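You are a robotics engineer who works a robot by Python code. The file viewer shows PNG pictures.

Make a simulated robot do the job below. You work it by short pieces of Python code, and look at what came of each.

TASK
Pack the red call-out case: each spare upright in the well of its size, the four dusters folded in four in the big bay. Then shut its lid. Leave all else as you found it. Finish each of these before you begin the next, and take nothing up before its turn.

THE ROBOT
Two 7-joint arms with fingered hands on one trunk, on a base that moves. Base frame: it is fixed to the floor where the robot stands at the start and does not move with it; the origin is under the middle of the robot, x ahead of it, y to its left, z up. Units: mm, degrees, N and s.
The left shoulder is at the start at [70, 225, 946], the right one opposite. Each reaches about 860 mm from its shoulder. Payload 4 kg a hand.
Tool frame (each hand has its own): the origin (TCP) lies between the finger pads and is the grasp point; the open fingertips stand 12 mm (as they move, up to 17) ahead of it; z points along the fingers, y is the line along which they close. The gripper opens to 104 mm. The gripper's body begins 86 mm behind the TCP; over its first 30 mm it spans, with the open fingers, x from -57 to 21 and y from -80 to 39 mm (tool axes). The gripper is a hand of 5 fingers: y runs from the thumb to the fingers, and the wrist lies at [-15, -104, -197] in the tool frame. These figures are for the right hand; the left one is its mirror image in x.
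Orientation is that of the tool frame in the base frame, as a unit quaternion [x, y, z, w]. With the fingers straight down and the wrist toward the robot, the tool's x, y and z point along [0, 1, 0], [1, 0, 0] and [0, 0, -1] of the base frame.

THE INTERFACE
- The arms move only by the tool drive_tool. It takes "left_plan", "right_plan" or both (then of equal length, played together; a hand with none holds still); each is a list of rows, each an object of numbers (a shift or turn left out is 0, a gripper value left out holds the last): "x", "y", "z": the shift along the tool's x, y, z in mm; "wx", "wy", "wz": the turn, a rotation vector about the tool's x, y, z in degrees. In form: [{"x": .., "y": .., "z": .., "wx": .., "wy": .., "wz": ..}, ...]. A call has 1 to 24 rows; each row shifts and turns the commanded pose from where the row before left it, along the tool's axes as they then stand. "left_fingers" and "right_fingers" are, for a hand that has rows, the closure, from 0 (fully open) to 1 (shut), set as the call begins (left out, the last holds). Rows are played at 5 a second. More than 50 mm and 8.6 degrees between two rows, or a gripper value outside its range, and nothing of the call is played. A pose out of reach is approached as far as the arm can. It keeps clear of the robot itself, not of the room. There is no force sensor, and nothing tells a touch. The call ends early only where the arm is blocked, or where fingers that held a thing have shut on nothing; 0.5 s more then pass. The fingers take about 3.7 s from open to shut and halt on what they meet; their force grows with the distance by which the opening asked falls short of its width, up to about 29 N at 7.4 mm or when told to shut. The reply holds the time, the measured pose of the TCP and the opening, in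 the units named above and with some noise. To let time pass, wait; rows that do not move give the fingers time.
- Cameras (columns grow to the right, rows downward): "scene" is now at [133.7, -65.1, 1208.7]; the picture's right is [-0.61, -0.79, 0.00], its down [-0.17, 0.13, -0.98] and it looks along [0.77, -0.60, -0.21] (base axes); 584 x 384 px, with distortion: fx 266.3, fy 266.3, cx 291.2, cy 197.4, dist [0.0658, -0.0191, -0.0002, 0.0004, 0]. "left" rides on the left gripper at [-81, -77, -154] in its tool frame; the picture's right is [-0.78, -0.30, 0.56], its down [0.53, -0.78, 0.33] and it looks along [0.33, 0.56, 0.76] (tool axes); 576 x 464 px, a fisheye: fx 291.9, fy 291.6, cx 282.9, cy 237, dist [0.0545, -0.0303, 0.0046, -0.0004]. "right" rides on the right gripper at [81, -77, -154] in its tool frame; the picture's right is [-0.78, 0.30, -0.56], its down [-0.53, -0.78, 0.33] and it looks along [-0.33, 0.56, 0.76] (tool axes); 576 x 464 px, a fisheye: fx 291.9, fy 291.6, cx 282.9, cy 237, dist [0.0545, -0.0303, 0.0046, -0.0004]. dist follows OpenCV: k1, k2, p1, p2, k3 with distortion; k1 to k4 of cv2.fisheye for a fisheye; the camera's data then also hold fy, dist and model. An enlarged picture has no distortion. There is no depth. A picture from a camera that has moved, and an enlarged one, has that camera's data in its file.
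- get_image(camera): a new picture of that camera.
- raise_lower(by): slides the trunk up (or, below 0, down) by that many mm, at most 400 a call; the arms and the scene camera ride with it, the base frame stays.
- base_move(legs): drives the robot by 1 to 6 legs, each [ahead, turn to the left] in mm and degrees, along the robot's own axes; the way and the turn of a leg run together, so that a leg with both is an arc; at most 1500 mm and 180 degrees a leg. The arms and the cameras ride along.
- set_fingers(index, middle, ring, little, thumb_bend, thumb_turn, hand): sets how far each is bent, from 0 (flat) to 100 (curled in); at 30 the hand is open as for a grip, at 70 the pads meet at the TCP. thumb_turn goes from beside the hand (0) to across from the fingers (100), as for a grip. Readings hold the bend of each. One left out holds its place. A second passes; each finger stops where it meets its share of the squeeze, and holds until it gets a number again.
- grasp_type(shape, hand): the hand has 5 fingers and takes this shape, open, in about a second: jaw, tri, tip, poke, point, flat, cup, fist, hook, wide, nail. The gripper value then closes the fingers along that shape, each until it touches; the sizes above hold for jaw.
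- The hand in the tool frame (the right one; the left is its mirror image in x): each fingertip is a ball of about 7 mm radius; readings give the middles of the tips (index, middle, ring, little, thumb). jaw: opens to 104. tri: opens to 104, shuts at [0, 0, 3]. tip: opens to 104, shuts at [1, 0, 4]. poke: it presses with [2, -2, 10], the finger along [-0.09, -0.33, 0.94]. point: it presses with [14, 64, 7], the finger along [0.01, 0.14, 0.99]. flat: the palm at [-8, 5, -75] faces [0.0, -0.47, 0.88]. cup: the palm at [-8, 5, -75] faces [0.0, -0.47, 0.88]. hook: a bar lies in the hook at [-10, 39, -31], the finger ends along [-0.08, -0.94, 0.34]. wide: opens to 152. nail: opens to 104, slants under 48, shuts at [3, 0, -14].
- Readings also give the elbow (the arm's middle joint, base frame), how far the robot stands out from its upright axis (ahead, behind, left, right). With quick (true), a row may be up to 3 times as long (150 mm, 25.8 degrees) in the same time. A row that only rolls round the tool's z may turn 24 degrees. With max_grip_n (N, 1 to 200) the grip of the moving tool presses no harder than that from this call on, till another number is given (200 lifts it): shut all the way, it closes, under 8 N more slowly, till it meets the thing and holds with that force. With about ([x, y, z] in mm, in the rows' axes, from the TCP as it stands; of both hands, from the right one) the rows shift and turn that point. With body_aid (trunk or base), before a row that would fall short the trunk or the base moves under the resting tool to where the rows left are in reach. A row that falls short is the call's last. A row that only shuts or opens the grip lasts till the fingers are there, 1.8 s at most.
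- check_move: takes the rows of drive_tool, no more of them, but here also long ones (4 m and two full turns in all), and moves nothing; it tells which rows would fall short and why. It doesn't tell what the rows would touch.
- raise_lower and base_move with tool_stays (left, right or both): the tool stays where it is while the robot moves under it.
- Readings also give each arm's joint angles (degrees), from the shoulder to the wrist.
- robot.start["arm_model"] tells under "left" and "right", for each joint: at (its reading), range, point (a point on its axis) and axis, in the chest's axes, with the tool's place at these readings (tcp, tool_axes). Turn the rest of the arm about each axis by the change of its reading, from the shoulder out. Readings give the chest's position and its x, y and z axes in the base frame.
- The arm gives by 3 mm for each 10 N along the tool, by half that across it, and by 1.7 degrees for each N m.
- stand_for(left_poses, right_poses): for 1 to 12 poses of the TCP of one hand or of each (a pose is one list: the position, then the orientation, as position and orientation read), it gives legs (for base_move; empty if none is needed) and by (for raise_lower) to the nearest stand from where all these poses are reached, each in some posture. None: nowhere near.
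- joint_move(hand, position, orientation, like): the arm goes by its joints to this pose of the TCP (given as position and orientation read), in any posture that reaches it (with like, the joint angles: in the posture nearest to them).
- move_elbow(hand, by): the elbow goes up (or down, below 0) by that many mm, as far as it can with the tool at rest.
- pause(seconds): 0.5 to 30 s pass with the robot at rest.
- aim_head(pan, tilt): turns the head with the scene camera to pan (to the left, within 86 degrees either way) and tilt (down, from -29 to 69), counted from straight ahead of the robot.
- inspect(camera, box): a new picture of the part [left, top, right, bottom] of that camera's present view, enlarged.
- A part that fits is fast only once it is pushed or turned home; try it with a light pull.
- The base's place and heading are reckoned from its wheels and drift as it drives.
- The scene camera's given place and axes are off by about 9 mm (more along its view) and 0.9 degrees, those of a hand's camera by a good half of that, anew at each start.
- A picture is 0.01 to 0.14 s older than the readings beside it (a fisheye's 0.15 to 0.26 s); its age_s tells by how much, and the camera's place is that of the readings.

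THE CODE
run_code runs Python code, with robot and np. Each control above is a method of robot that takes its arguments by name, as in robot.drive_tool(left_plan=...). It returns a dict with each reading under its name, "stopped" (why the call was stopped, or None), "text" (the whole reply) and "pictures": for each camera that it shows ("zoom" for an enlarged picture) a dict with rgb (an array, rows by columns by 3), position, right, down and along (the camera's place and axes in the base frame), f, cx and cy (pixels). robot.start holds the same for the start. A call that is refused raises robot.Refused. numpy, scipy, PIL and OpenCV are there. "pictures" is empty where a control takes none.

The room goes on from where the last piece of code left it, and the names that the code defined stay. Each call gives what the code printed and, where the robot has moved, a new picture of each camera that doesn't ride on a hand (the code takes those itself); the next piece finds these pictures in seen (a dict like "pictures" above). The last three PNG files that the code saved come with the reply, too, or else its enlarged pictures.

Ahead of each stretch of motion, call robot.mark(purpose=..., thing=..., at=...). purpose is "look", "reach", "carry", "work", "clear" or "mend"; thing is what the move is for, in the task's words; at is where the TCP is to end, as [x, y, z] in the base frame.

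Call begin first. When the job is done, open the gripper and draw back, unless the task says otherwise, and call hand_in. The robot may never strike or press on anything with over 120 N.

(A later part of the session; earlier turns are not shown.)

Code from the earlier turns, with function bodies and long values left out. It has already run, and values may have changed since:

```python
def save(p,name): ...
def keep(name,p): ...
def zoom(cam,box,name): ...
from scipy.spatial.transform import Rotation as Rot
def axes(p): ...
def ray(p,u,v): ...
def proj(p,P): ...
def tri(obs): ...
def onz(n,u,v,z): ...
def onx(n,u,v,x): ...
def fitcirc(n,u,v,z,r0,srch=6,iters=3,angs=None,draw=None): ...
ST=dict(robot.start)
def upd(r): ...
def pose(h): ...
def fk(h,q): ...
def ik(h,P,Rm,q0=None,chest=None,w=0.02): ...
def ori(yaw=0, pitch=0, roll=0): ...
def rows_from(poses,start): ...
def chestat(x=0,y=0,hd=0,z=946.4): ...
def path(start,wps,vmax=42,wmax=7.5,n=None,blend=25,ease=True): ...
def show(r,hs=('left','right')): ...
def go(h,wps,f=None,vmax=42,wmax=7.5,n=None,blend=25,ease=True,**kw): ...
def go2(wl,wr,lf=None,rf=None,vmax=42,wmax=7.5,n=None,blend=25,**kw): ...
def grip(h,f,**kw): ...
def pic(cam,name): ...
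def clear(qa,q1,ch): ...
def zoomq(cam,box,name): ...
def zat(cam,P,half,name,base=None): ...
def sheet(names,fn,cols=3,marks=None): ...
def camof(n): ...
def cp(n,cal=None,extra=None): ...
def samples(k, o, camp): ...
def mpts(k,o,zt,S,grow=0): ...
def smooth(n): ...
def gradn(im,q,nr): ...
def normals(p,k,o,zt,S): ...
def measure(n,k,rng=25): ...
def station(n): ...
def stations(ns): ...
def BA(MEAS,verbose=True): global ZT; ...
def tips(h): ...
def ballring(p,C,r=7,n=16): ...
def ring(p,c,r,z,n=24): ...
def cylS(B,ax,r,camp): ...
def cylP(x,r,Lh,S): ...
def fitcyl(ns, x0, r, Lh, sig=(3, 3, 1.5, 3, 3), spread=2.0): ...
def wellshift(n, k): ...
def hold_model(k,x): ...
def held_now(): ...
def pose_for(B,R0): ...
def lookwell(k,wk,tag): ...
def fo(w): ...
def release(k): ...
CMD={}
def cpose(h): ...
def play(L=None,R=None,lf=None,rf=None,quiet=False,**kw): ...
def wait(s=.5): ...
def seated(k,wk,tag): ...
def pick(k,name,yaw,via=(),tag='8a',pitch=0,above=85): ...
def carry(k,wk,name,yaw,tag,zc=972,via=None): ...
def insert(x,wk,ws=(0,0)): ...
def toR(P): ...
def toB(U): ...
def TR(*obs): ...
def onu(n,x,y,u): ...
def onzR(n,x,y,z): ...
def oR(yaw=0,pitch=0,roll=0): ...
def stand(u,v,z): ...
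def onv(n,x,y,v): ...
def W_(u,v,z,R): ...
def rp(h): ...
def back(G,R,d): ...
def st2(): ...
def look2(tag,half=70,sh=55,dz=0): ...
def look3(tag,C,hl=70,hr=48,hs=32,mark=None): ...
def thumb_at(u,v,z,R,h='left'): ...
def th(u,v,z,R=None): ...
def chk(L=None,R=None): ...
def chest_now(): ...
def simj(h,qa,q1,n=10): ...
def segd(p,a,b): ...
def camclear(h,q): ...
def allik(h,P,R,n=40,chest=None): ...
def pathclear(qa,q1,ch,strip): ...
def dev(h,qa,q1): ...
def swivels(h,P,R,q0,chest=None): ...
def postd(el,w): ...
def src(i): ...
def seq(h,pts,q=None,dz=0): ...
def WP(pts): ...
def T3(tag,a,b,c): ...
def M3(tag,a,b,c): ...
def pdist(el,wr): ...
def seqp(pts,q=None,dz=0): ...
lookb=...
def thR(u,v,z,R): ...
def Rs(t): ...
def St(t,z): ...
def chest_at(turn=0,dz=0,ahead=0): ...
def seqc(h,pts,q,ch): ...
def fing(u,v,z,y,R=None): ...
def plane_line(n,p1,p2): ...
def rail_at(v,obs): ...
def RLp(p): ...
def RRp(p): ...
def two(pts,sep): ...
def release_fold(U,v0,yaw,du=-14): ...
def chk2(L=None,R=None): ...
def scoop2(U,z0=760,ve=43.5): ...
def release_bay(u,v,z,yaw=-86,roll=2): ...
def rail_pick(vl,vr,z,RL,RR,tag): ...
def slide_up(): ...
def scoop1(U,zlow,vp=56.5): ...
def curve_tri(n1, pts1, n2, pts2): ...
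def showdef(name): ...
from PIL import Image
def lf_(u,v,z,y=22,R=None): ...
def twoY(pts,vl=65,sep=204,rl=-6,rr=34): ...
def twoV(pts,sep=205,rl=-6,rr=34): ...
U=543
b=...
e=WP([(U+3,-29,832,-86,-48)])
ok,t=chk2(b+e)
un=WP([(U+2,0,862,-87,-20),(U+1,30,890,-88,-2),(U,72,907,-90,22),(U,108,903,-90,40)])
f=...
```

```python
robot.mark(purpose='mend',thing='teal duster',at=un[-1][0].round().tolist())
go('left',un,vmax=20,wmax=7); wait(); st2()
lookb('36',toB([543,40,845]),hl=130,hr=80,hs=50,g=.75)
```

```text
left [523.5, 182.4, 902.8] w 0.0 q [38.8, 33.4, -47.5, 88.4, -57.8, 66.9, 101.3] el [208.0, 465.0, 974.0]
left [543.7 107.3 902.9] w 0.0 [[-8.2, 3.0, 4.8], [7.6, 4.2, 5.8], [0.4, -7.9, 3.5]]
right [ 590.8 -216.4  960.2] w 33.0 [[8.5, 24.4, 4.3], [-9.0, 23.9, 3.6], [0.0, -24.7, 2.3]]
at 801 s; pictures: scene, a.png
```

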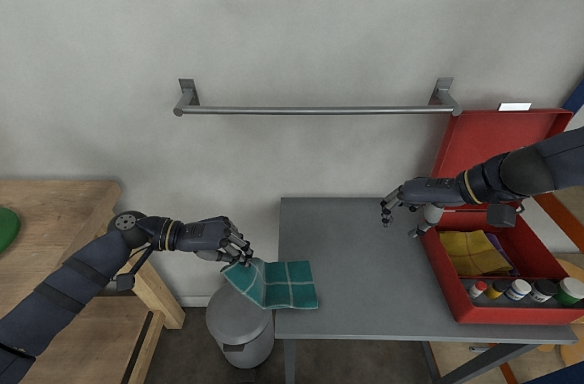

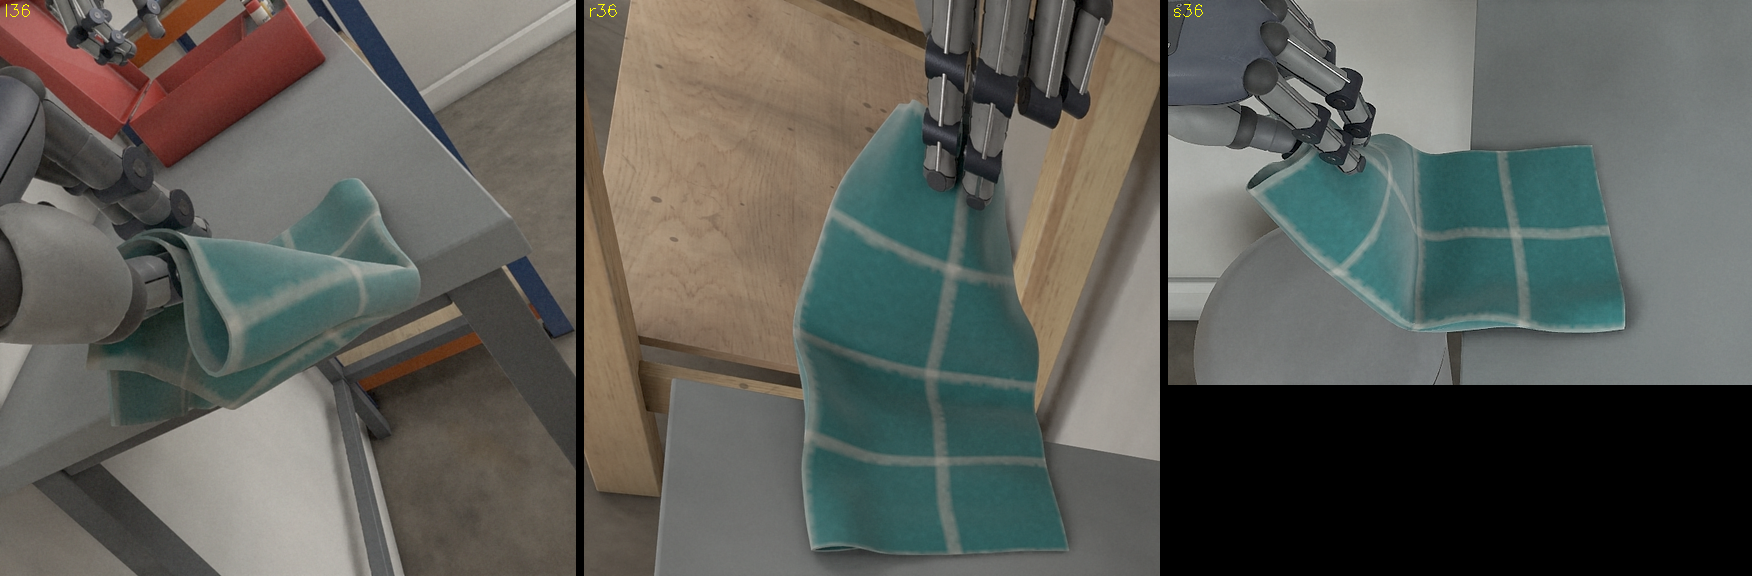

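```python
def tw(u,v,z,yaw,p,phi): return W_(u,v,z,oR(yaw,p)*Rot.from_euler('z',phi,degrees=True))
f1=[tw(U,100,907,-90,18,-18),tw(U,80,908,-90,-10,-30),tw(U+1,48,898,-89,-36,-30)]
f2=[tw(U+2,10,870,-87,-50,-15),tw(U+3,-16,845,-86,-52,-3),tw(U+3,-28,833,-86,-48,0)]
ok,t=chk2(f1+f2); print(ok,t); seq('left',f1+f2)
if ok:
    robot.mark(purpose='work',thing='teal duster',at=f2[-1][0].round().tolist())
    go('left',f1,vmax=14,wmax=6); wait(); st2()
    lookb('37',toB([543,45,850]),hl=130,hr=70,hs=48,g=.75)
```

```text
True every row is in reach

[543. 100. 907.] q [ 46.  36. -54. 105. -89.  59. 146.] e 0.0 el [ 285.  447. 1001.] wr [ 525.  260. 1062.]
[543.  80. 908.] q [  44.   16.  -49.  111. -131.   94.  172.] e 0.0 el [333. 351. 965.] wr [ 504.  142. 1119.]
[544.  48. 898.] q [  49.   -1.  -60.   99. -151.  113.  172.] e 0.0 el [375. 256. 976.] wr [ 505.   11. 1115.]
[545.  10. 870.] q [  54.  -13.  -69.   77. -148.  115.  163.] e 0.0 el [ 395.  192. 1004.] wr [ 537.  -74. 1077.]
[546. -16. 845.] q [  54.  -20.  -70.   62. -144.  112.  154.] e 0.0 el [ 394.  153. 1014.] wr [ 562. -106. 1049.]
[546. -28. 833.] q [  53.  -20.  -68.   61. -143.  108.  151.] e 0.0 el [ 391.  151. 1011.] wr [ 566. -104. 1043.]
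left [531.1, 123.5, 898.4] w 0.0 q [49.2, -0.7, -60.4, 99.4, -150.1, 113.0, 172.7] el [337.0, 309.0, 978.0]
left [543.1  48.5 898.1] w 0.0 [[-8.7, 4.4, 3.7], [7.6, 4.2, 5.8], [0.4, -7.9, 3.5]]
right [ 591.  -216.6  960.4] w 33.0 [[8.5, 24.4, 4.3], [-9.0, 23.9, 3.6], [0.0, -24.7, 2.3]]
at 805 s; pictures: scene, a.png
```

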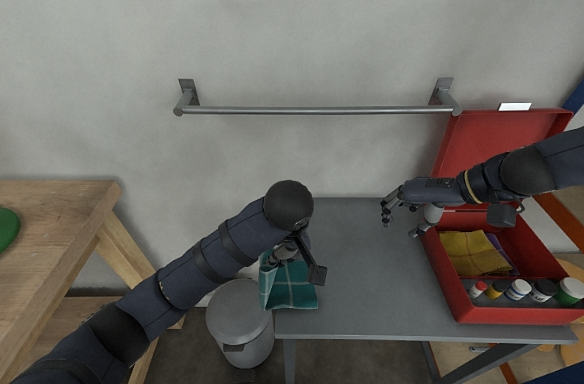

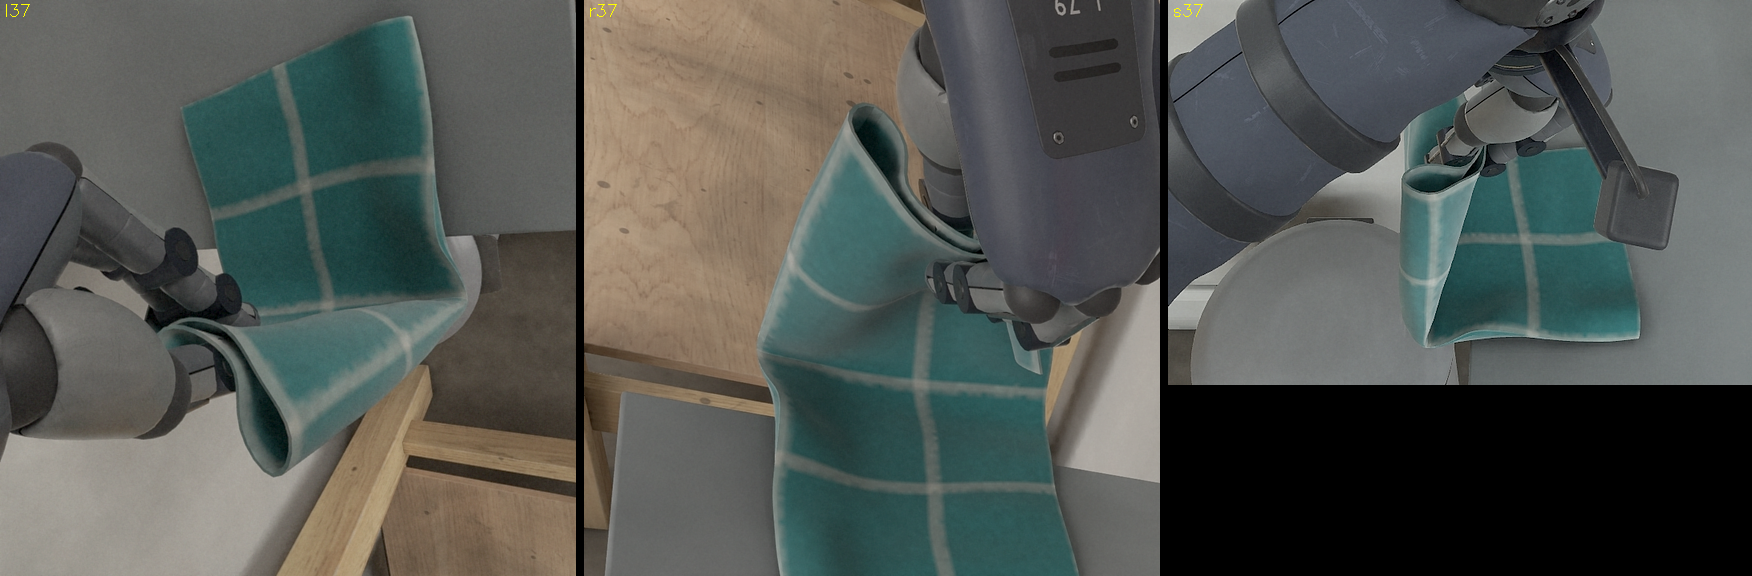

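```python
print('mouth',M3('37',(283,472),(861-584,102),(1404-1168,178)),'s1 edge',M3('37',(407,352),(793-584,260),(1434-1168,280)),'crease near',M3('37',(466,300),(760-584,345),(1430-1168,346)))
print('tail',M3('37',(412,17),None,(1639-1168,338)),M3('37',(183,106),None,(1585-1168,148)))
for nm,fn in {'twist':lambda u,v,z,p,a:tw(u,v,z,-88,p,-a),'roll':lambda u,v,z,p,a:W_(u,v,z,oR(-88,p,a))}.items():
  for a in (20,30,40):
    for p in (-35,-45):
        X=[fn(U,15,878,(p-36)/2,a),fn(U+2,-12,852,p,a),fn(U+3,-28,835,p,a)]
        ok,t=chk2(X); print(nm,a,p,ok,t[:120] if not ok else '')
```

```text
mouth ([508.0, 71.0, 928.0], [1.2, 1.4, 2.5]) s1 edge ([488.0, 62.0, 866.0], [3.0, 1.5, 1.7]) crease near ([477.0, 66.0, 814.0], [1.2, 1.4, 1.4])
tail ([485.0, -48.0, 804.0], [0.4, 0.4]) ([631.0, -30.0, 761.0], [6.1, 6.1])
twist 20 -35 True 
twist 20 -45 True 
twist 30 -35 True 
twist 30 -45 False left hand would fall short: row 3 (row 3: the arm would meet the robot's body; short by 13.0 mm and 0.0 degrees; another
twist 40 -35 False left hand would fall short: row 1, 2, 3 (row 1: joint 5, 6, 7 at its end (1 is at the shoulder); short by 15.0 mm and 4.
twist 40 -45 False left hand would fall short: row 1, 2, 3 (row 1: joint 5, 6, 7 at its end (1 is at the shoulder); short by 17.0 mm and 5.
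roll 20 -35 True 
roll 20 -45 True 
roll 30 -35 True 
roll 30 -45 True 
roll 40 -35 False left hand would fall short: row 2, 3 (row 2: joint 5, 7 at its end (1 is at the shoulder); short by 11.0 mm and 1.0 degr
roll 40 -45 False left hand would fall short: row 2, 3 (row 2: joint 5, 7 at its end (1 is at the shoulder); short by 26.0 mm and 3.0 degr
at 805 s; pictures: scene
```

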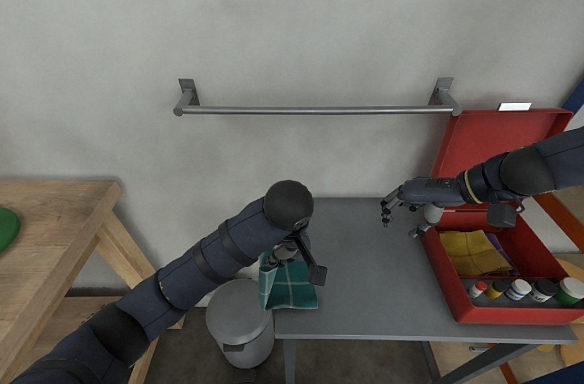

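```python
p,R=pose('left'); m=R.inv().apply(toB([508,71,928])-p); print(m.round())
N=np.array([480,70,802.])
def dih(P,Rm):
    M=toR(P+Rm.apply(m)); Pp=toR(P+Rm.apply([0,0,4])); h=(Pp-N)/np.linalg.norm(Pp-N); d=(M-N)-h*((M-N)@h)
    o=np.array([-1.,0,0]); o=o-h*(o@h); o/=np.linalg.norm(o); n=np.cross(h,o); n*=np.sign(n@[0,.5,1])
    return M.round(),round(np.degrees(np.arctan2(d@n,d@o))),round(np.linalg.norm(M-N))
for nm,fn in {'twist':lambda u,v,z,p,a:tw(u,v,z,-88,p,-a),'roll':lambda u,v,z,p,a:W_(u,v,z,oR(-88,p,a))}.items():
  for a in (0,20,30):
    for pp in (-35,-45,-55):
        print(nm,a,pp,dih(*fn(U,15,878,pp,a)),dih(*fn(U+3,-28,835,pp,a)))
```

```text
[-12. -49. -11.]
twist 0 -35 (array([530.,  48., 915.]), 69, 125) (array([533.,   5., 872.]), 88, 109)
twist 0 -45 (array([530.,  41., 920.]), 62, 131) (array([533.,  -2., 877.]), 83, 116)
twist 0 -55 (array([530.,  34., 924.]), 55, 137) (array([533.,  -9., 881.]), 78, 124)
twist 20 -35 (array([514.,  42., 911.]), 52, 117) (array([517.,  -1., 868.]), 68, 104)
twist 20 -45 (array([514.,  36., 915.]), 46, 123) (array([517.,  -7., 872.]), 64, 111)
twist 20 -55 (array([514.,  29., 918.]), 40, 128) (array([517., -14., 875.]), 60, 118)
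twist 30 -35 (array([507.,  37., 908.]), 43, 114) (array([510.,  -6., 865.]), 56, 103)
twist 30 -45 (array([508.,  32., 911.]), 38, 119) (array([511., -11., 868.]), 54, 109)
twist 30 -55 (array([508.,  26., 914.]), 32, 123) (array([511., -17., 871.]), 50, 115)
roll 0 -35 (array([530.,  48., 915.]), 69, 125) (array([533.,   5., 872.]), 88, 109)
roll 0 -45 (array([530.,  41., 920.]), 62, 131) (array([533.,  -2., 877.]), 83, 116)
roll 0 -55 (array([530.,  34., 924.]), 55, 137) (array([533.,  -9., 881.]), 78, 124)
roll 20 -35 (array([518.,  48., 908.]), 59, 115) (array([521.,   5., 865.]), 75, 100)
roll 20 -45 (array([516.,  41., 913.]), 51, 121) (array([519.,  -2., 870.]), 68, 107)
roll 20 -55 (array([515.,  33., 917.]), 43, 126) (array([518., -10., 874.]), 62, 114)
roll 30 -35 (array([513.,  48., 904.]), 55, 109) (array([516.,   5., 861.]), 68, 95)
roll 30 -45 (array([511.,  41., 908.]), 47, 114) (array([514.,  -2., 865.]), 61, 102)
roll 30 -55 (array([509.,  33., 912.]), 38, 119) (array([512., -10., 869.]), 54, 109)
at 805 s; pictures: none, as the robot has not moved
```

```python
f2=[tw(U,15,880,-88,-42,-28),tw(U+2,-12,853,-88,-47,-25),tw(U+3,-27,836,-88,-47,-24)]
X=path(pose('left'),f2,vmax=14,wmax=5)
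ok,t=chk2(X); print(ok,t)
if not ok:
    f2=[tw(U,15,880,-88,-40,-27),tw(U+2,-12,853,-88,-45,-23),tw(U+3,-27,836,-88,-45,-21)]
    X=path(pose('left'),f2,vmax=14,wmax=5); ok,t=chk2(X); print(ok,t)
if ok:
    play(L=X); wait(); st2()
    lookb('38',toB([540,5,820]),hl=130,hr=60,hs=40,g=.75)
```

```text
True every row is in reach

left [544.3, 48.9, 836.1] w 0.0 q [51.3, -15.9, -73.3, 73.5, -153.3, 107.5, 172.3] el [359.0, 224.0, 996.0]
left [545.9 -27.1 835.9] w 0.0 [[-8.7, 4.4, 3.7], [7.6, 4.2, 5.8], [0.4, -7.9, 3.5]]
right [ 591.  -216.7  960.3] w 33.0 [[8.5, 24.4, 4.3], [-9.0, 23.9, 3.6], [0.0, -24.7, 2.3]]
at 808 s; pictures: scene, a.png
```

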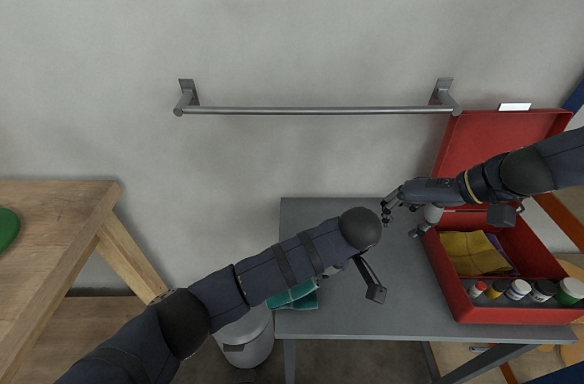

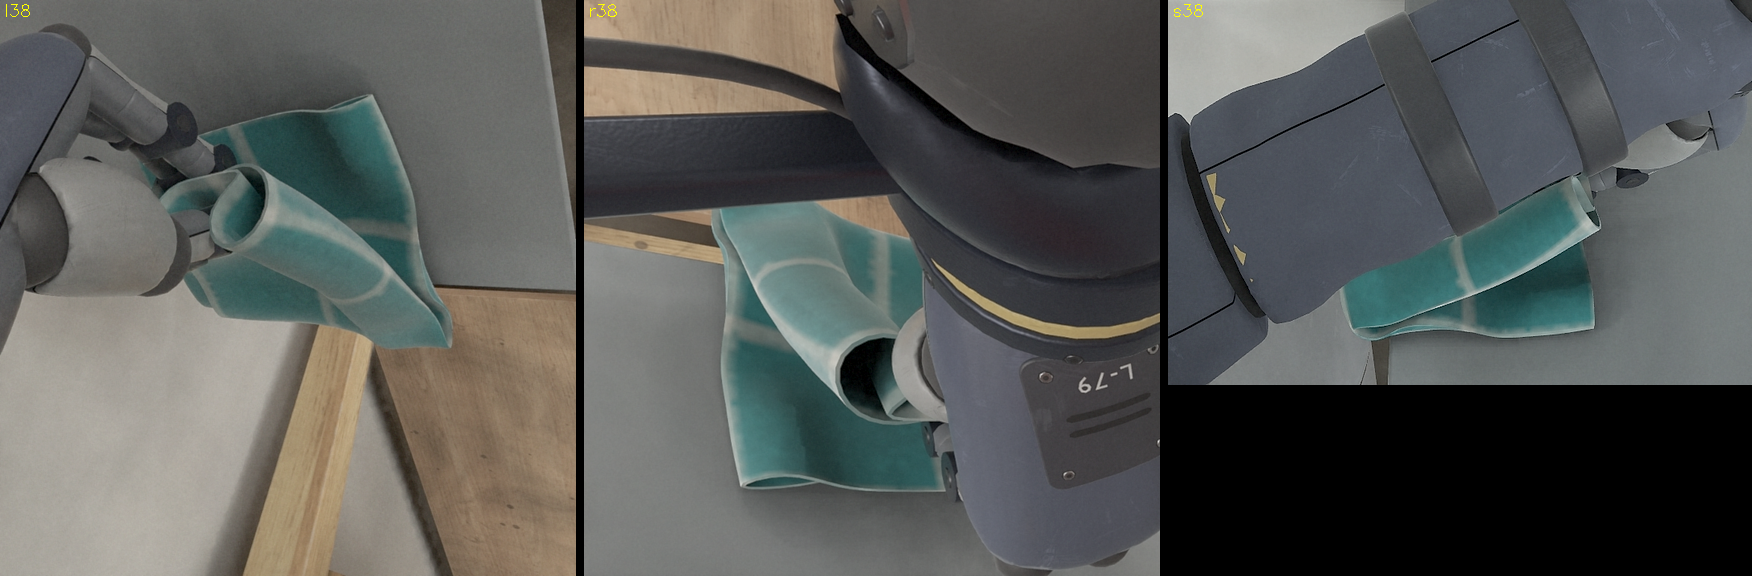

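```python
C=toB([520,0,840]);zat('left',C,85,'l39');zat('right',C,40,'r39');zat('scene',C,26,'s39');sheet(['l39','r39','s39'],'a.png',3)
im=np.array(Image.open('a.png')).astype(float); Image.fromarray((255*(im/255)**.7).astype('uint8')).save('a.png')
print('mouth rim',curve_tri('l38',[(212,225),(222,247),(245,243),(265,215),(268,185),(250,166)],'r38',[(312,338),(285,336),(262,350),(254,375),(262,402),(285,420),(320,422)]))
print('s1 ring',curve_tri('l38',[(330,297),(360,298),(385,280)],'r38',[(262,282),(245,268),(220,262),(195,268),(172,282)]))
```

```text
mouth rim [([509.0, -57.0, 884.0], 0.0), ([522.0, -37.0, 867.0], 1.1), ([524.0, -26.0, 853.0], 0.5), ([510.0, -41.0, 859.0], 0.2), ([510.0, -46.0, 851.0], 0.0), ([512.0, -54.0, 853.0], 0.0)]
s1 ring [([503.0, -1.0, 850.0], 0.0), ([504.0, 23.0, 827.0], 0.7), ([523.0, 97.0, 743.0], 0.0)]
at 808 s; pictures: a.png
```

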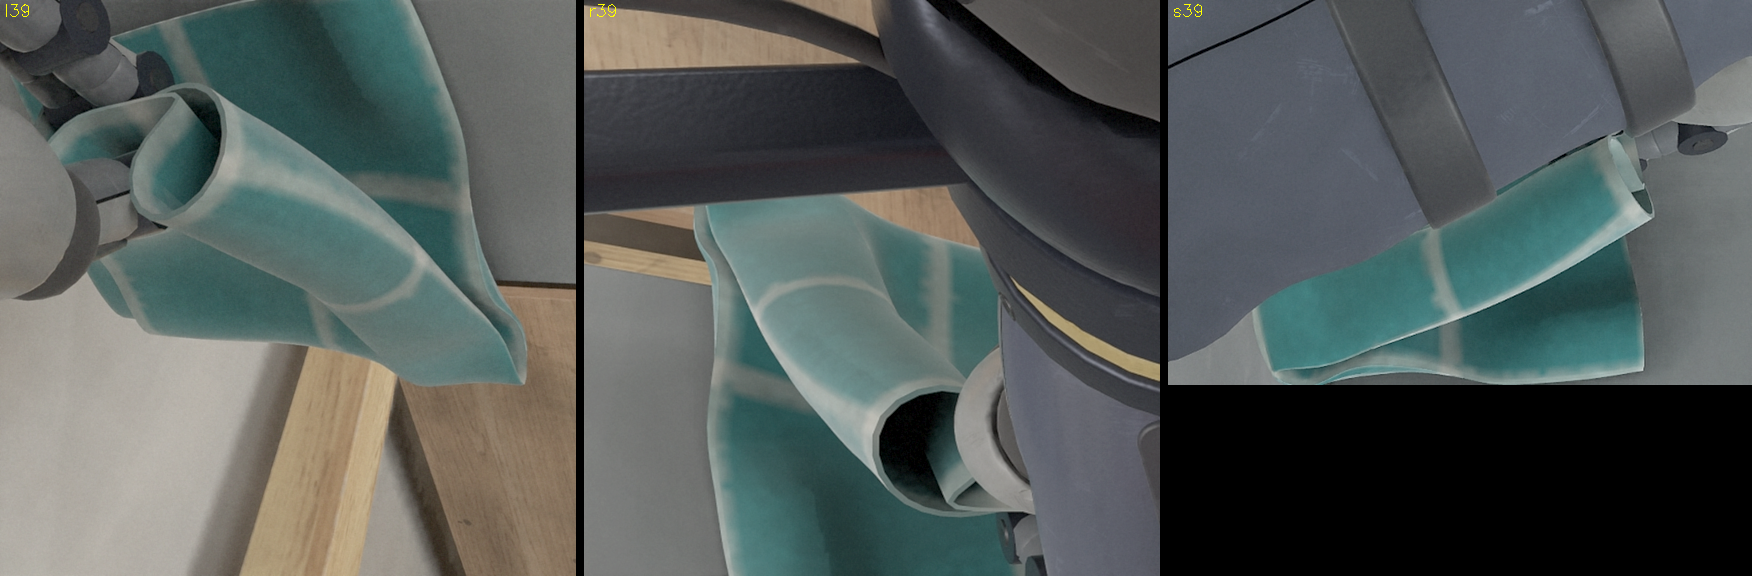

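```python
print('top s1?',[onzR('l39',*p,z).round() for p in[(322,335),(110,275)] for z in(800,815)],'bot s3',onzR('l39',400,188,801).round(),onzR('r39',760-584,390,801).round())
print('stripe r39',[onzR('r39',940-584,y,806).round() for y in(255,335)])
print('apex',[onzR('l39',*p,z).round() for p in[(160,337),(320,347),(520,383)] for z in(790,800)])
X=[tw(546+du,v,z,-88,p,phi) for du,v,z,p,phi in[(0,-30,835,-47,-24),(0,-30,835,-47,-24),(-1,-30,835,-46,-24),(-3,-31,835,-45,-24),(-6,-34,834,-43,-23),(-10,-39,833,-40,-21),(-15,-46,831,-36,-18),(-20,-55,829,-31,-14),(-25,-65,829,-25,-10),(-29,-75,832,-19,-6),(-32,-83,845,-14,-2)]]
print(chk2(X)); 
for x in X[::2]:
    print(toR(x[0]+x[1].apply([[0,-23,3],[-9,22,4],[9,22,4]])).round().tolist())
```

```text
top s1? [array([536.,  67., 800.]), array([527.,  50., 815.]), array([604.,  48., 800.]), array([589.,  32., 815.])] bot s3 [499.  12. 801.] [491.  10. 801.]
stripe r39 [array([530.,  58., 806.]), array([529.,  31., 806.])]
apex [array([604.,  87., 790.]), array([595.,  75., 800.]), array([544.,  84., 790.]), array([538.,  72., 800.]), array([486.,  90., 790.]), array([484.,  78., 800.])]
(True, 'every row is in reach\n')
[[536.0, -14.0, 848.0], [547.0, -43.0, 815.0], [563.0, -38.0, 820.0]]
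[[535.0, -14.0, 848.0], [546.0, -44.0, 815.0], [562.0, -38.0, 820.0]]
[[530.0, -17.0, 846.0], [541.0, -49.0, 815.0], [557.0, -43.0, 820.0]]
[[523.0, -27.0, 841.0], [530.0, -63.0, 814.0], [547.0, -58.0, 817.0]]
[[516.0, -43.0, 836.0], [517.0, -85.0, 816.0], [534.0, -81.0, 817.0]]
[[512.0, -60.0, 848.0], [506.0, -104.0, 836.0], [524.0, -103.0, 836.0]]
at 808 s; pictures: scene
```

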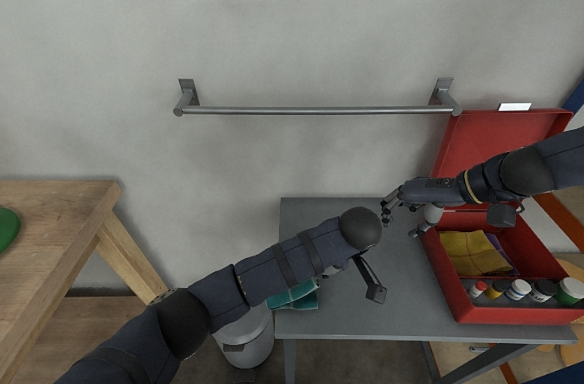

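```python
robot.mark(purpose='clear',thing='teal duster',at=X[-1][0].round().tolist())
play(L=X[:1]); play(L=X[1:6],lf=fo(30)); wait(.5); st2()
lookb('40',toB([535,5,815]),hl=130,hr=60,hs=40,g=.7)
```

```text
left [545.2, 46.3, 834.8] w 0.0 q [51.2, -16.0, -73.3, 73.4, -153.2, 106.9, 171.9] el [358.0, 223.0, 995.0]
left [536.5, 35.6, 833.4] w 29.9 q [50.3, -13.0, -71.8, 78.7, -148.3, 103.6, 172.1] el [354.0, 240.0, 988.0]
left [536.3 -39.1 833.1] w 29.9 [[-8.4, 22.3, 3.8], [9.4, 22.1, 3.9], [0.3, -22.2, 2.6]]
right [ 591.  -216.7  960.4] w 33.0 [[8.5, 24.4, 4.3], [-9.0, 23.9, 3.6], [0.0, -24.7, 2.3]]
at 811 s; pictures: scene, a.png
```

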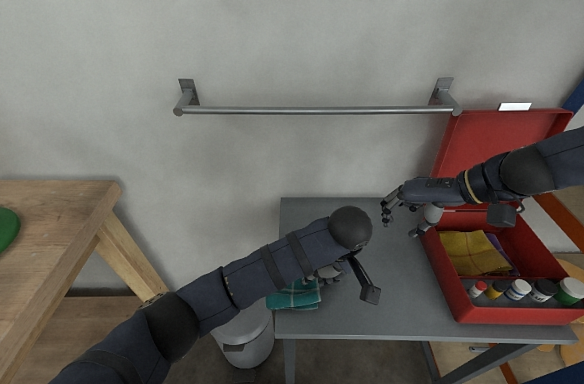

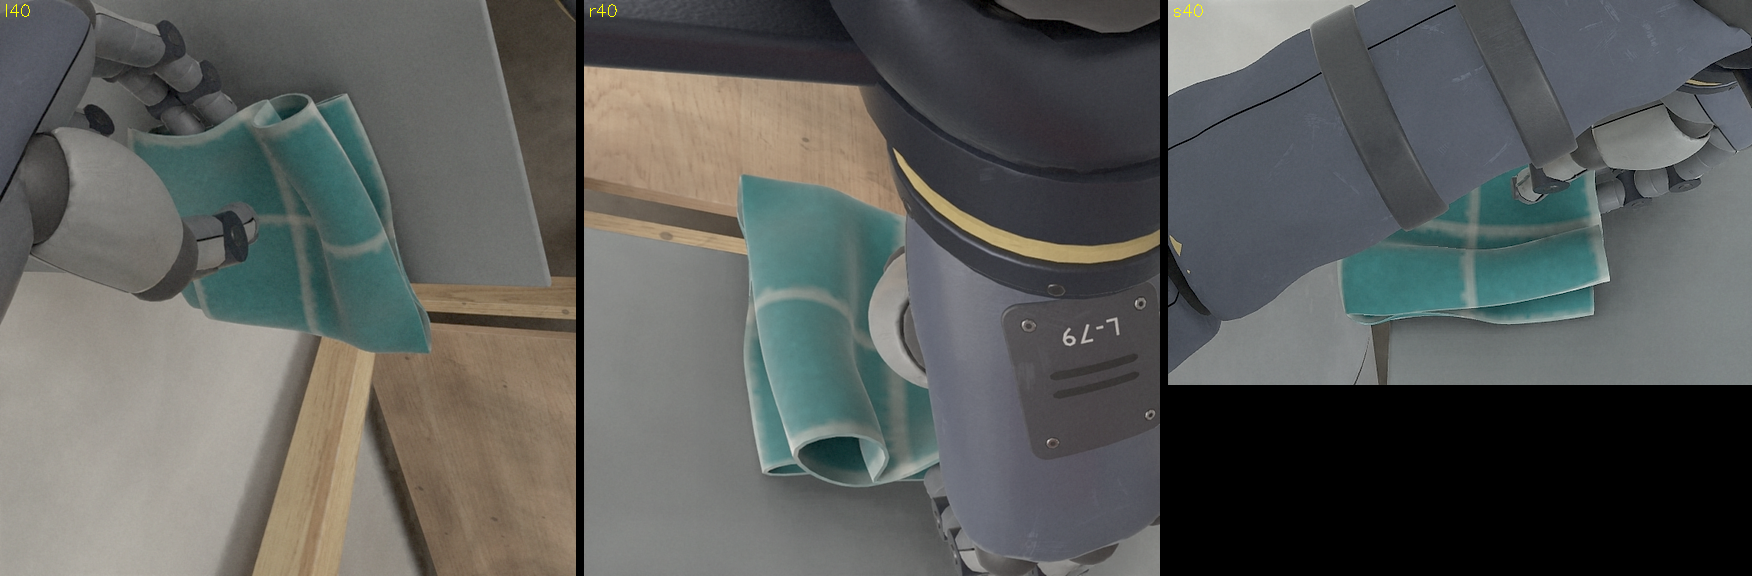

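```python
C=toB([505,-25,820]);zat('left',C,70,'l41');zat('right',C,36,'r41');zat('scene',C,22,'s41');sheet(['l41','r41','s41'],'a.png',3)
im=np.array(Image.open('a.png')).astype(float); Image.fromarray((255*(im/255)**.7).astype('uint8')).save('a.png')
print('kink',M3('40',(269,100),(875-584,482),None),'far top',M3('40',(254,120),(886-584,452),(1598-1168,228)),'near side',M3('40',(312,101),(794-584,453),(1609-1168,278)))
print('s1 ring inner',M3('40',(330,250),(851-584,313),(1470-1168,250)),'outer',M3('40',(384,240),(757-584,300),(1470-1168,305)))
print('cross',M3('40',(298,218),None,(1472-1168,226)),'tail c1',M3('40',(346,94),(764-584,474),(1593-1168,314)),'apex near',M3('40',(431,351),(742-584,176),(1347-1168,314)))
print(toR(tips('left')).round())
```

```text
kink ([516.0, -52.0, 805.0], [0.0, 0.0]) far top ([518.0, -51.0, 821.0], [0.4, 0.3, 0.3]) near side ([493.0, -55.0, 822.0], [0.8, 0.2, 0.6])
s1 ring inner ([508.0, 9.0, 817.0], [3.8, 2.9, 1.3]) outer ([484.0, 8.0, 816.0], [0.8, 0.6, 0.3])
cross ([525.0, 7.0, 802.0], [2.0, 2.0]) tail c1 ([486.0, -48.0, 800.0], [0.9, 0.6, 0.4]) apex near ([480.0, 63.0, 814.0], [0.8, 0.6, 0.3])
[[537. -55. 815.]
 [553. -49. 819.]
 [558. -62. 886.]
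 [570. -61. 895.]
 [528. -22. 844.]]
at 811 s; pictures: a.png
```

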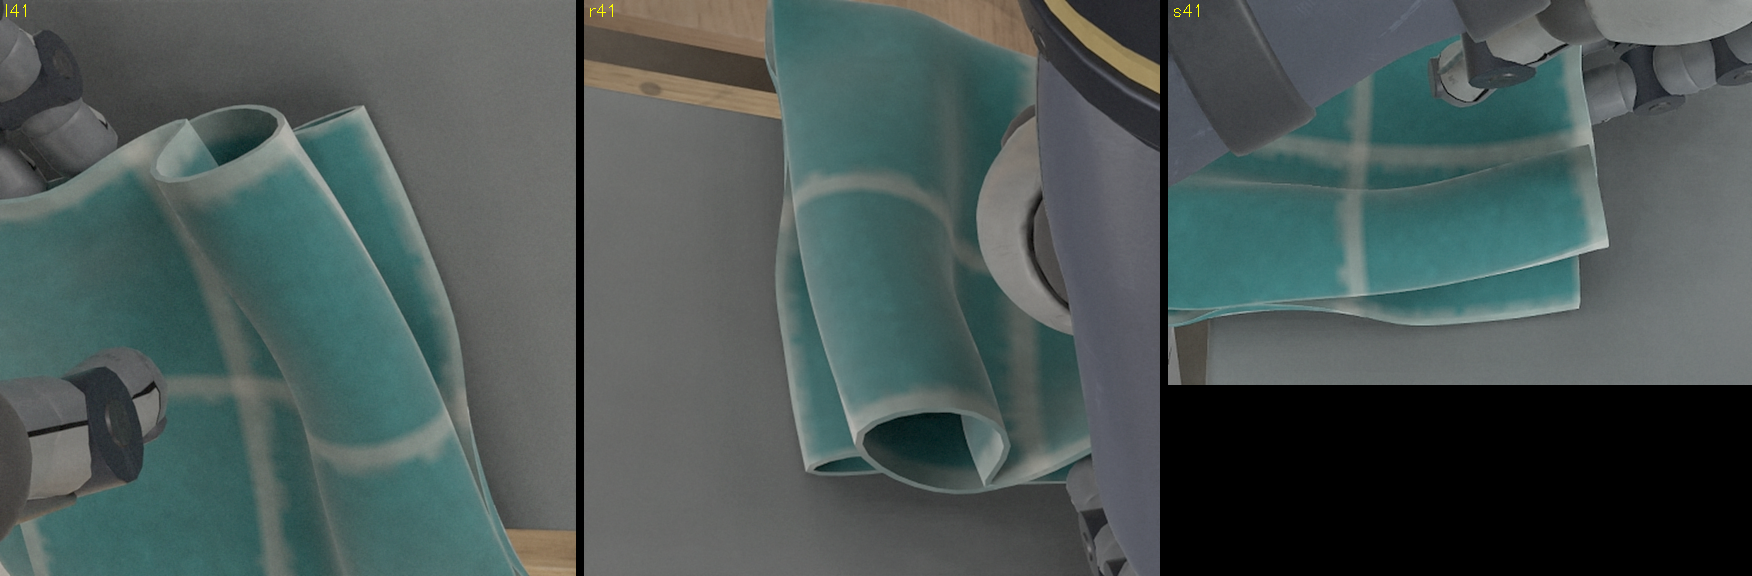

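```python
def tht(u,v,z,p,phi,yaw=-88):
    R=oR(yaw,p)*Rot.from_euler('z',phi,degrees=True); return (toB([u,v,z])-R.apply([0.3,-22.5,2.8]),R)
X=[tht(*a) for a in[(528,-25,842,-36,-19),(530,-30,838,-29,-14),(532,-35,832,-21,-9),(532,-39,827,-14,-4),(529,-40,825,-12,0),(523,-40,825,-12,0),(517,-41,825,-12,0),(511,-42,824,-12,0),(505,-43,823,-12,0),(499,-44,823,-12,0),(495,-47,826,-12,0),(494,-52,838,-12,0),(497,-55,853,-11,0)]]
ok,t=chk2(X);print(ok,t)
print([toR(x[0]+x[1].apply([-9,22,4])).round().tolist() for x in X[:6]])
if ok:
    robot.mark(purpose='work',thing='teal duster',at=X[-1][0].round().tolist())
    play(L=X); wait(.5); st2()
    lookb('42',toB([535,5,810]),hl=125,hr=60,hs=40,g=.7)
```

```text
True every row is in reach

[[535.0, -61.0, 815.0], [533.0, -69.0, 815.0], [531.0, -77.0, 815.0], [527.0, -83.0, 815.0], [521.0, -84.0, 815.0], [515.0, -84.0, 815.0]]
Traceback (most recent call last):
  File "code302", line 8, in <module>
    play(L=X); wait(.5); st2()
    ~~~~^^^^^
  File "code28", line 19, in play
    r=upd(robot.drive_tool(**a))
          ~~~~~~~~~~~~~~~~^^^^^
Refused: row 3 steps farther than a row can; nothing moved
at 811 s; pictures: scene
```

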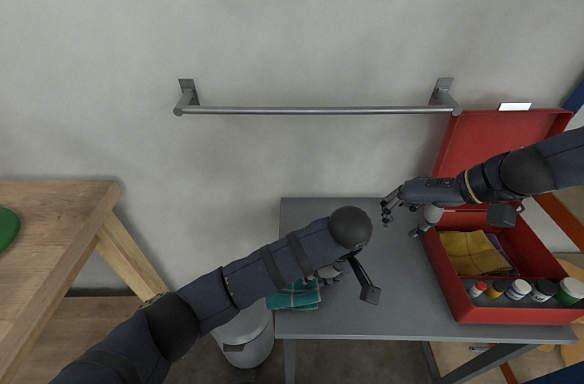

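```python
X2=path(pose('left'),X[:5],vmax=10,wmax=6.5,ease=False,blend=3)+X[5:]
play(L=X2); wait(.5); st2()
lookb('42',toB([535,5,810]),hl=125,hr=60,hs=40,g=.7)
```

```text
left [503.8, -8.0, 851.3] w 29.9 q [51.7, -0.7, -70.6, 92.3, -121.0, 82.7, 160.8] el [344.0, 310.0, 987.0]
left [497.8 -77.8 851.2] w 29.9 [[-8.4, 22.3, 3.8], [9.4, 22.1, 3.9], [0.3, -22.2, 2.6]]
right [ 591.  -216.7  960.4] w 33.0 [[8.5, 24.4, 4.3], [-9.0, 23.9, 3.6], [0.0, -24.7, 2.3]]
at 815 s; pictures: scene, a.png
```

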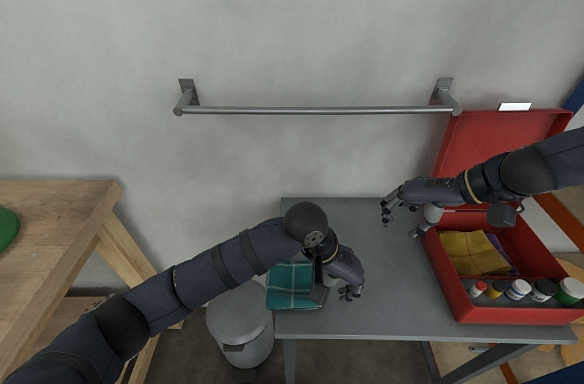

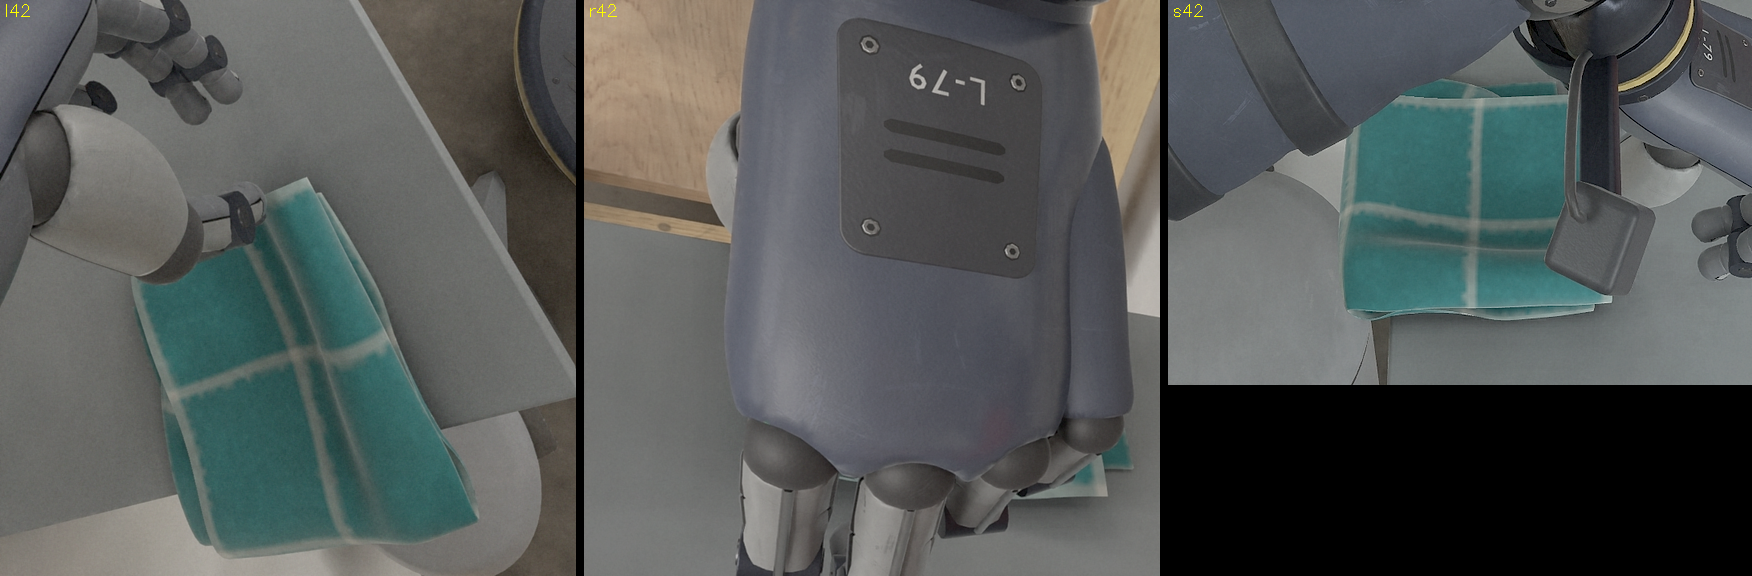

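```python
print('apex',M3('42',(478,518),None,(1346-1168,308)),M3('42',(345,541),None,(1343-1168,212)),'cross',M3('42',(296,355),None,(1474-1168,224)),'far s1',M3('42',(174,395),None,(1479-1168,100)),'c1 corner',M3('42',(307,177),None,(1613-1168,301)))
U=541
V={'a':[(510,-62,895,-88,-5),(505,90,935,-85,30),(420,290,1060,-55,35)],
   'b':[(510,-62,895,-88,-5),(500,90,935,-88,32),(400,270,1020,-70,45)]}
for k,v in V.items():
    XL=path(pose('left'),WP(v),vmax=44,wmax=8); print(k,len(XL),chk2(XL))
seq('left',V['a']);seq('left',V['b'])
wr=WP([(570,-90,940,76,-18),(545,50,900,87,-48)])+[fing(U,110,815,37),fing(U,104,772,37),fing(U,90,762,37)]
print(ST['right_joint angles'])
seq('right',wr)
```

```text
apex ([480.0, 63.0, 813.0], [0.7, 0.7]) ([534.0, 69.0, 801.0], [1.6, 1.6]) cross ([526.0, 6.0, 802.0], [0.3, 0.3]) far s1 ([589.0, 4.0, 808.0], [0.7, 0.7]) c1 corner ([476.0, -54.0, 834.0], [0.1, 0.1])
a 13 (True, 'every row is in reach\n')
b 12 (True, 'every row is in reach\n')
[510. -62. 895.] q [  53.    3.  -64.   97. -116.   83.  159.] e 0.0 el [385. 282. 993.] wr [ 522.   25. 1101.]
[505.  90. 935.] q [ 27.  26. -29. 108. -86.  76. 128.] e 0.0 el [243. 392. 926.] wr [ 503.  280. 1054.]
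[ 420.  290. 1060.] q [  4.  36.  28. 130. -75.  86. 148.] e 0.0 el [117. 432. 927.] wr [ 318.  461. 1162.]
[510. -62. 895.] q [  53.    3.  -64.   97. -116.   83.  159.] e 0.0 el [385. 282. 993.] wr [ 522.   25. 1101.]
[500.  90. 935.] q [ 26.  25. -27. 107. -84.  79. 125.] e 0.0 el [243. 385. 922.] wr [ 508.  283. 1047.]
[ 400.  270. 1020.] q [ -1.  32.  24. 122. -62.  89. 128.] e 0.0 el [ 95. 405. 909.] wr [ 341.  476. 1086.]
[-25.3, 137.6, -15.0, 119.4, 40.1, 21.7, 63.2]
[570. -90. 940.] q [-47. 147.  28. 117. -59.  28. 165.] e 0.1 el [ 465. -336. 1365.] wr [ 575. -131. 1160.]
[545.  50. 900.] q [-66. 147.  55. 114. -75.  47. 172.] e 112.0 el [ 510. -320. 1292.] wr [ 560.  -47. 1154.]
[541.  97. 850.] q [-66. 147.  51. 116. -80.  41. 172.] e 190.9 el [ 510. -321. 1291.] wr [ 548.  -54. 1137.]
[541.  91. 807.] q [-66. 147.  46. 117. -82.  35. 172.] e 203.8 el [ 510. -322. 1289.] wr [ 548.  -70. 1112.]
[541.  77. 797.] q [-66. 147.  44. 117. -83.  35. 172.] e 199.7 el [ 510. -322. 1289.] wr [ 548.  -75. 1105.]
at 815 s; pictures: scene
```

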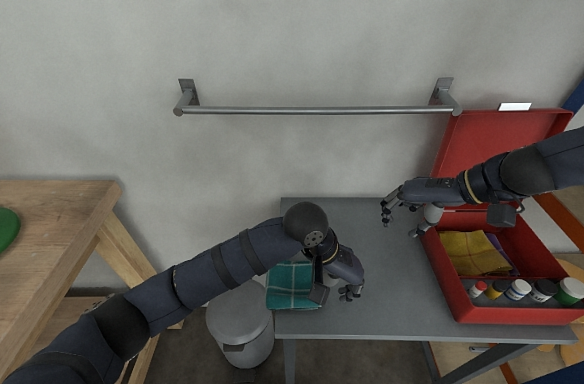

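```python
XL=path(pose('left'),WP(V['a']),vmax=44,wmax=8)
robot.mark(purpose='clear',thing='teal duster',at=XL[-1][0].round().tolist())
r=play(L=XL,lf=fo(48)); print(toR(np.array(ST['left_elbow'])))
XR=path(pose('right'),wr,vmax=32,wmax=8); print(len(XR))
print(chk(None,wr+[fing(U,56,762,37),fing(U,52,804,4)]))
lookb('43',toB([538,10,805]),hl=60,hr=60,hs=40,g=.7)
```

```text
left [374.4, 346.6, 1058.8] w 46.0 q [-13.9, 58.7, 27.9, 130.2, -60.5, 61.2, 136.6] el [-30.0, 504.0, 1023.0]
[  40.44  503.27 1023.  ]
14
right hand would fall short: row 2, 3, 4, 5, 6, 7 (row 2: joint 2, 7 at its end (1 is at the shoulder); short by 130.0 mm and 28.0 degrees; another posture of the arm reaches the last pose; with body_aid the robot looks for a place from which the rows are in reach)
False
at 818 s; pictures: scene, a.png
```

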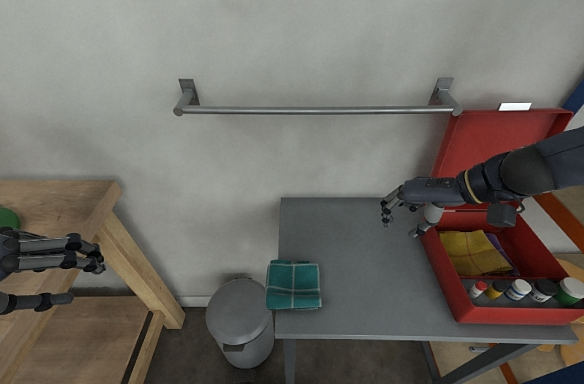

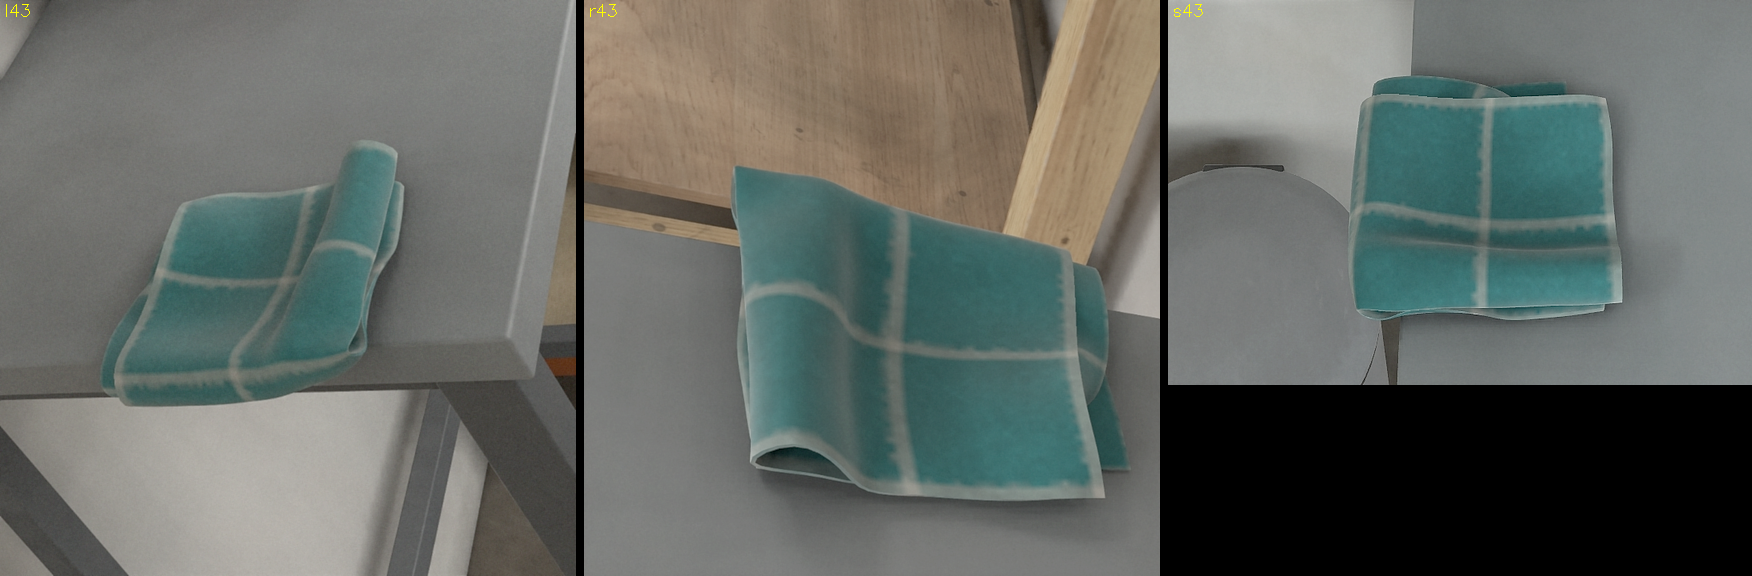

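```python
qa=np.array(ST['right_joint angles'])
for tgt,q0 in [((570,-90,950,76,-18),[53,47,-49,117,75,-92,-6]),((550,20,925,85,-40),[66,15,-70,95,68,-105,-2])]:
    P,R=W_(*tgt[:3],oR(*tgt[3:])); q1,e,el,wr_=ik('right',P,R,q0); print(tgt,q1.round(),round(e,1),dev('right',qa,q1))
    c,cR=chest_now()
    for t in np.linspace(0,1,9):
        p,Rm,pts=fk('right',qa+(q1-qa)*t); f=lambda x:toR(cR@x+c).round()
        print('  tcp',f(p),'el',f(pts[3]),'wr',f(pts[5]),'cam',f(p+Rm@[81,-77,-154]),'post',pdist(cR@pts[3]+c,cR@pts[5]+c))
```

```text
(570, -90, 950, 76, -18) [ 54.  47. -49. 117.  76. -93.  -5.] 0.0 (131, 53)
  tcp [ 591. -216.  960.] el [ 380. -409. 1395.] wr [ 549. -335. 1145.] cam [ 484. -254. 1113.] post 189
  tcp [ 636. -270.  970.] el [ 338. -463. 1364.] wr [ 538. -366. 1146.] cam [ 498. -275. 1102.] post 143
  tcp [ 656. -311.  964.] el [ 308. -503. 1316.] wr [ 530. -381. 1135.] cam [ 512. -286. 1086.] post 121
  tcp [ 659. -326.  943.] el [ 294. -526. 1256.] wr [ 530. -378. 1118.] cam [ 523. -282. 1068.] post 109
  tcp [ 653. -308.  917.] el [ 299. -533. 1192.] wr [ 539. -356. 1104.] cam [ 530. -260. 1054.] post 103
  tcp [ 641. -262.  899.] el [ 323. -521. 1134.] wr [ 554. -317. 1098.] cam [ 531. -222. 1050.] post 99
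  tcp [ 623. -200.  899.] el [ 361. -493. 1089.] wr [ 570. -263. 1107.] cam [ 524. -176. 1060.] post 107
  tcp [ 598. -139.  917.] el [ 409. -451. 1063.] wr [ 579. -200. 1131.] cam [ 508. -131. 1084.] post 149
  tcp [570. -90. 950.] el [ 459. -396. 1058.] wr [ 575. -131. 1170.] cam [ 485.  -95. 1120.] post 215
(550, 20, 925, 85, -40) [  67.   18.  -69.   98.   69. -108.   -0.] 0.0 (176, 123)
  tcp [ 591. -216.  960.] el [ 380. -409. 1395.] wr [ 549. -335. 1145.] cam [ 484. -254. 1113.] post 189
  tcp [ 645. -297.  960.] el [ 331. -476. 1349.] wr [ 538. -386. 1135.] cam [ 507. -292. 1091.] post 133
  tcp [ 663. -352.  928.] el [ 302. -519. 1276.] wr [ 533. -408. 1101.] cam [ 528. -310. 1056.] post 107
  tcp [ 661. -353.  874.] el [ 299. -533. 1193.] wr [ 542. -394. 1059.] cam [ 546. -295. 1014.] post 100
  tcp [ 652. -297.  824.] el [ 324. -516. 1114.] wr [ 566. -342. 1025.] cam [ 561. -242.  982.] post 102
  tcp [ 636. -205.  802.] el [ 372. -473. 1054.] wr [ 594. -259. 1015.] cam [ 567. -162.  974.] post 126
  tcp [ 612. -107.  817.] el [ 431. -406. 1026.] wr [ 614. -155. 1036.] cam [555. -73. 995.] post 198
  tcp [581. -29. 861.] el [ 486. -323. 1031.] wr [ 609.  -42. 1083.] cam [ 522.    7. 1039.] post 292
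  tcp [550.  20. 925.] el [ 524. -233. 1068.] wr [ 569.   65. 1143.] cam [ 473.   67. 1092.] post 365
at 818 s; pictures: none, as the robot has not moved
```

```python
robot.mark(purpose='reach',thing='teal duster',at=toB([U,54,808]).round().tolist())
r=upd(robot.move_elbow(hand='right',by=-250)); CMD.clear(); show(r,['right']); print(toR(np.array(ST['right_elbow'])),rp('right'))
print('apex',M3('43',(353,348),(736-584,168),(1357-1168,308)),M3('43',(236,368),None,(1352-1168,212)),M3('43',(120,385),None,(1360-1168,105)))
print('loop low',onv('l43',200,405,60).round(),onv('l43',125,405,58).round())
print(chk(None,wr+[fing(U,56,762,37),fing(U,52,804,4)]))
```

```text
right [615.4, -132.5, 960.2] w 33.0 q [-29.1, 93.6, 19.3, 119.2, -72.1, 40.7, 157.2] el [383.0, -480.0, 1201.0]
[ 312.47 -528.63 1201.  ] [ 591.  -216.9  960.2]
apex ([480.0, 62.0, 814.0], [0.7, 0.3, 0.7]) ([527.0, 68.0, 812.0], [0.3, 0.3]) ([588.0, 69.0, 805.0], [0.5, 0.5])
loop low [565.  60. 779.] [608.  58. 777.]
right hand would fall short: row 2, 3, 4, 5, 6, 7 (row 2: joint 2, 7 at its end (1 is at the shoulder); short by 132.0 mm and 28.0 degrees; another posture of the arm reaches the last pose; with body_aid the robot looks for a place from which the rows are in reach)
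False
at 821 s; pictures: scene
```

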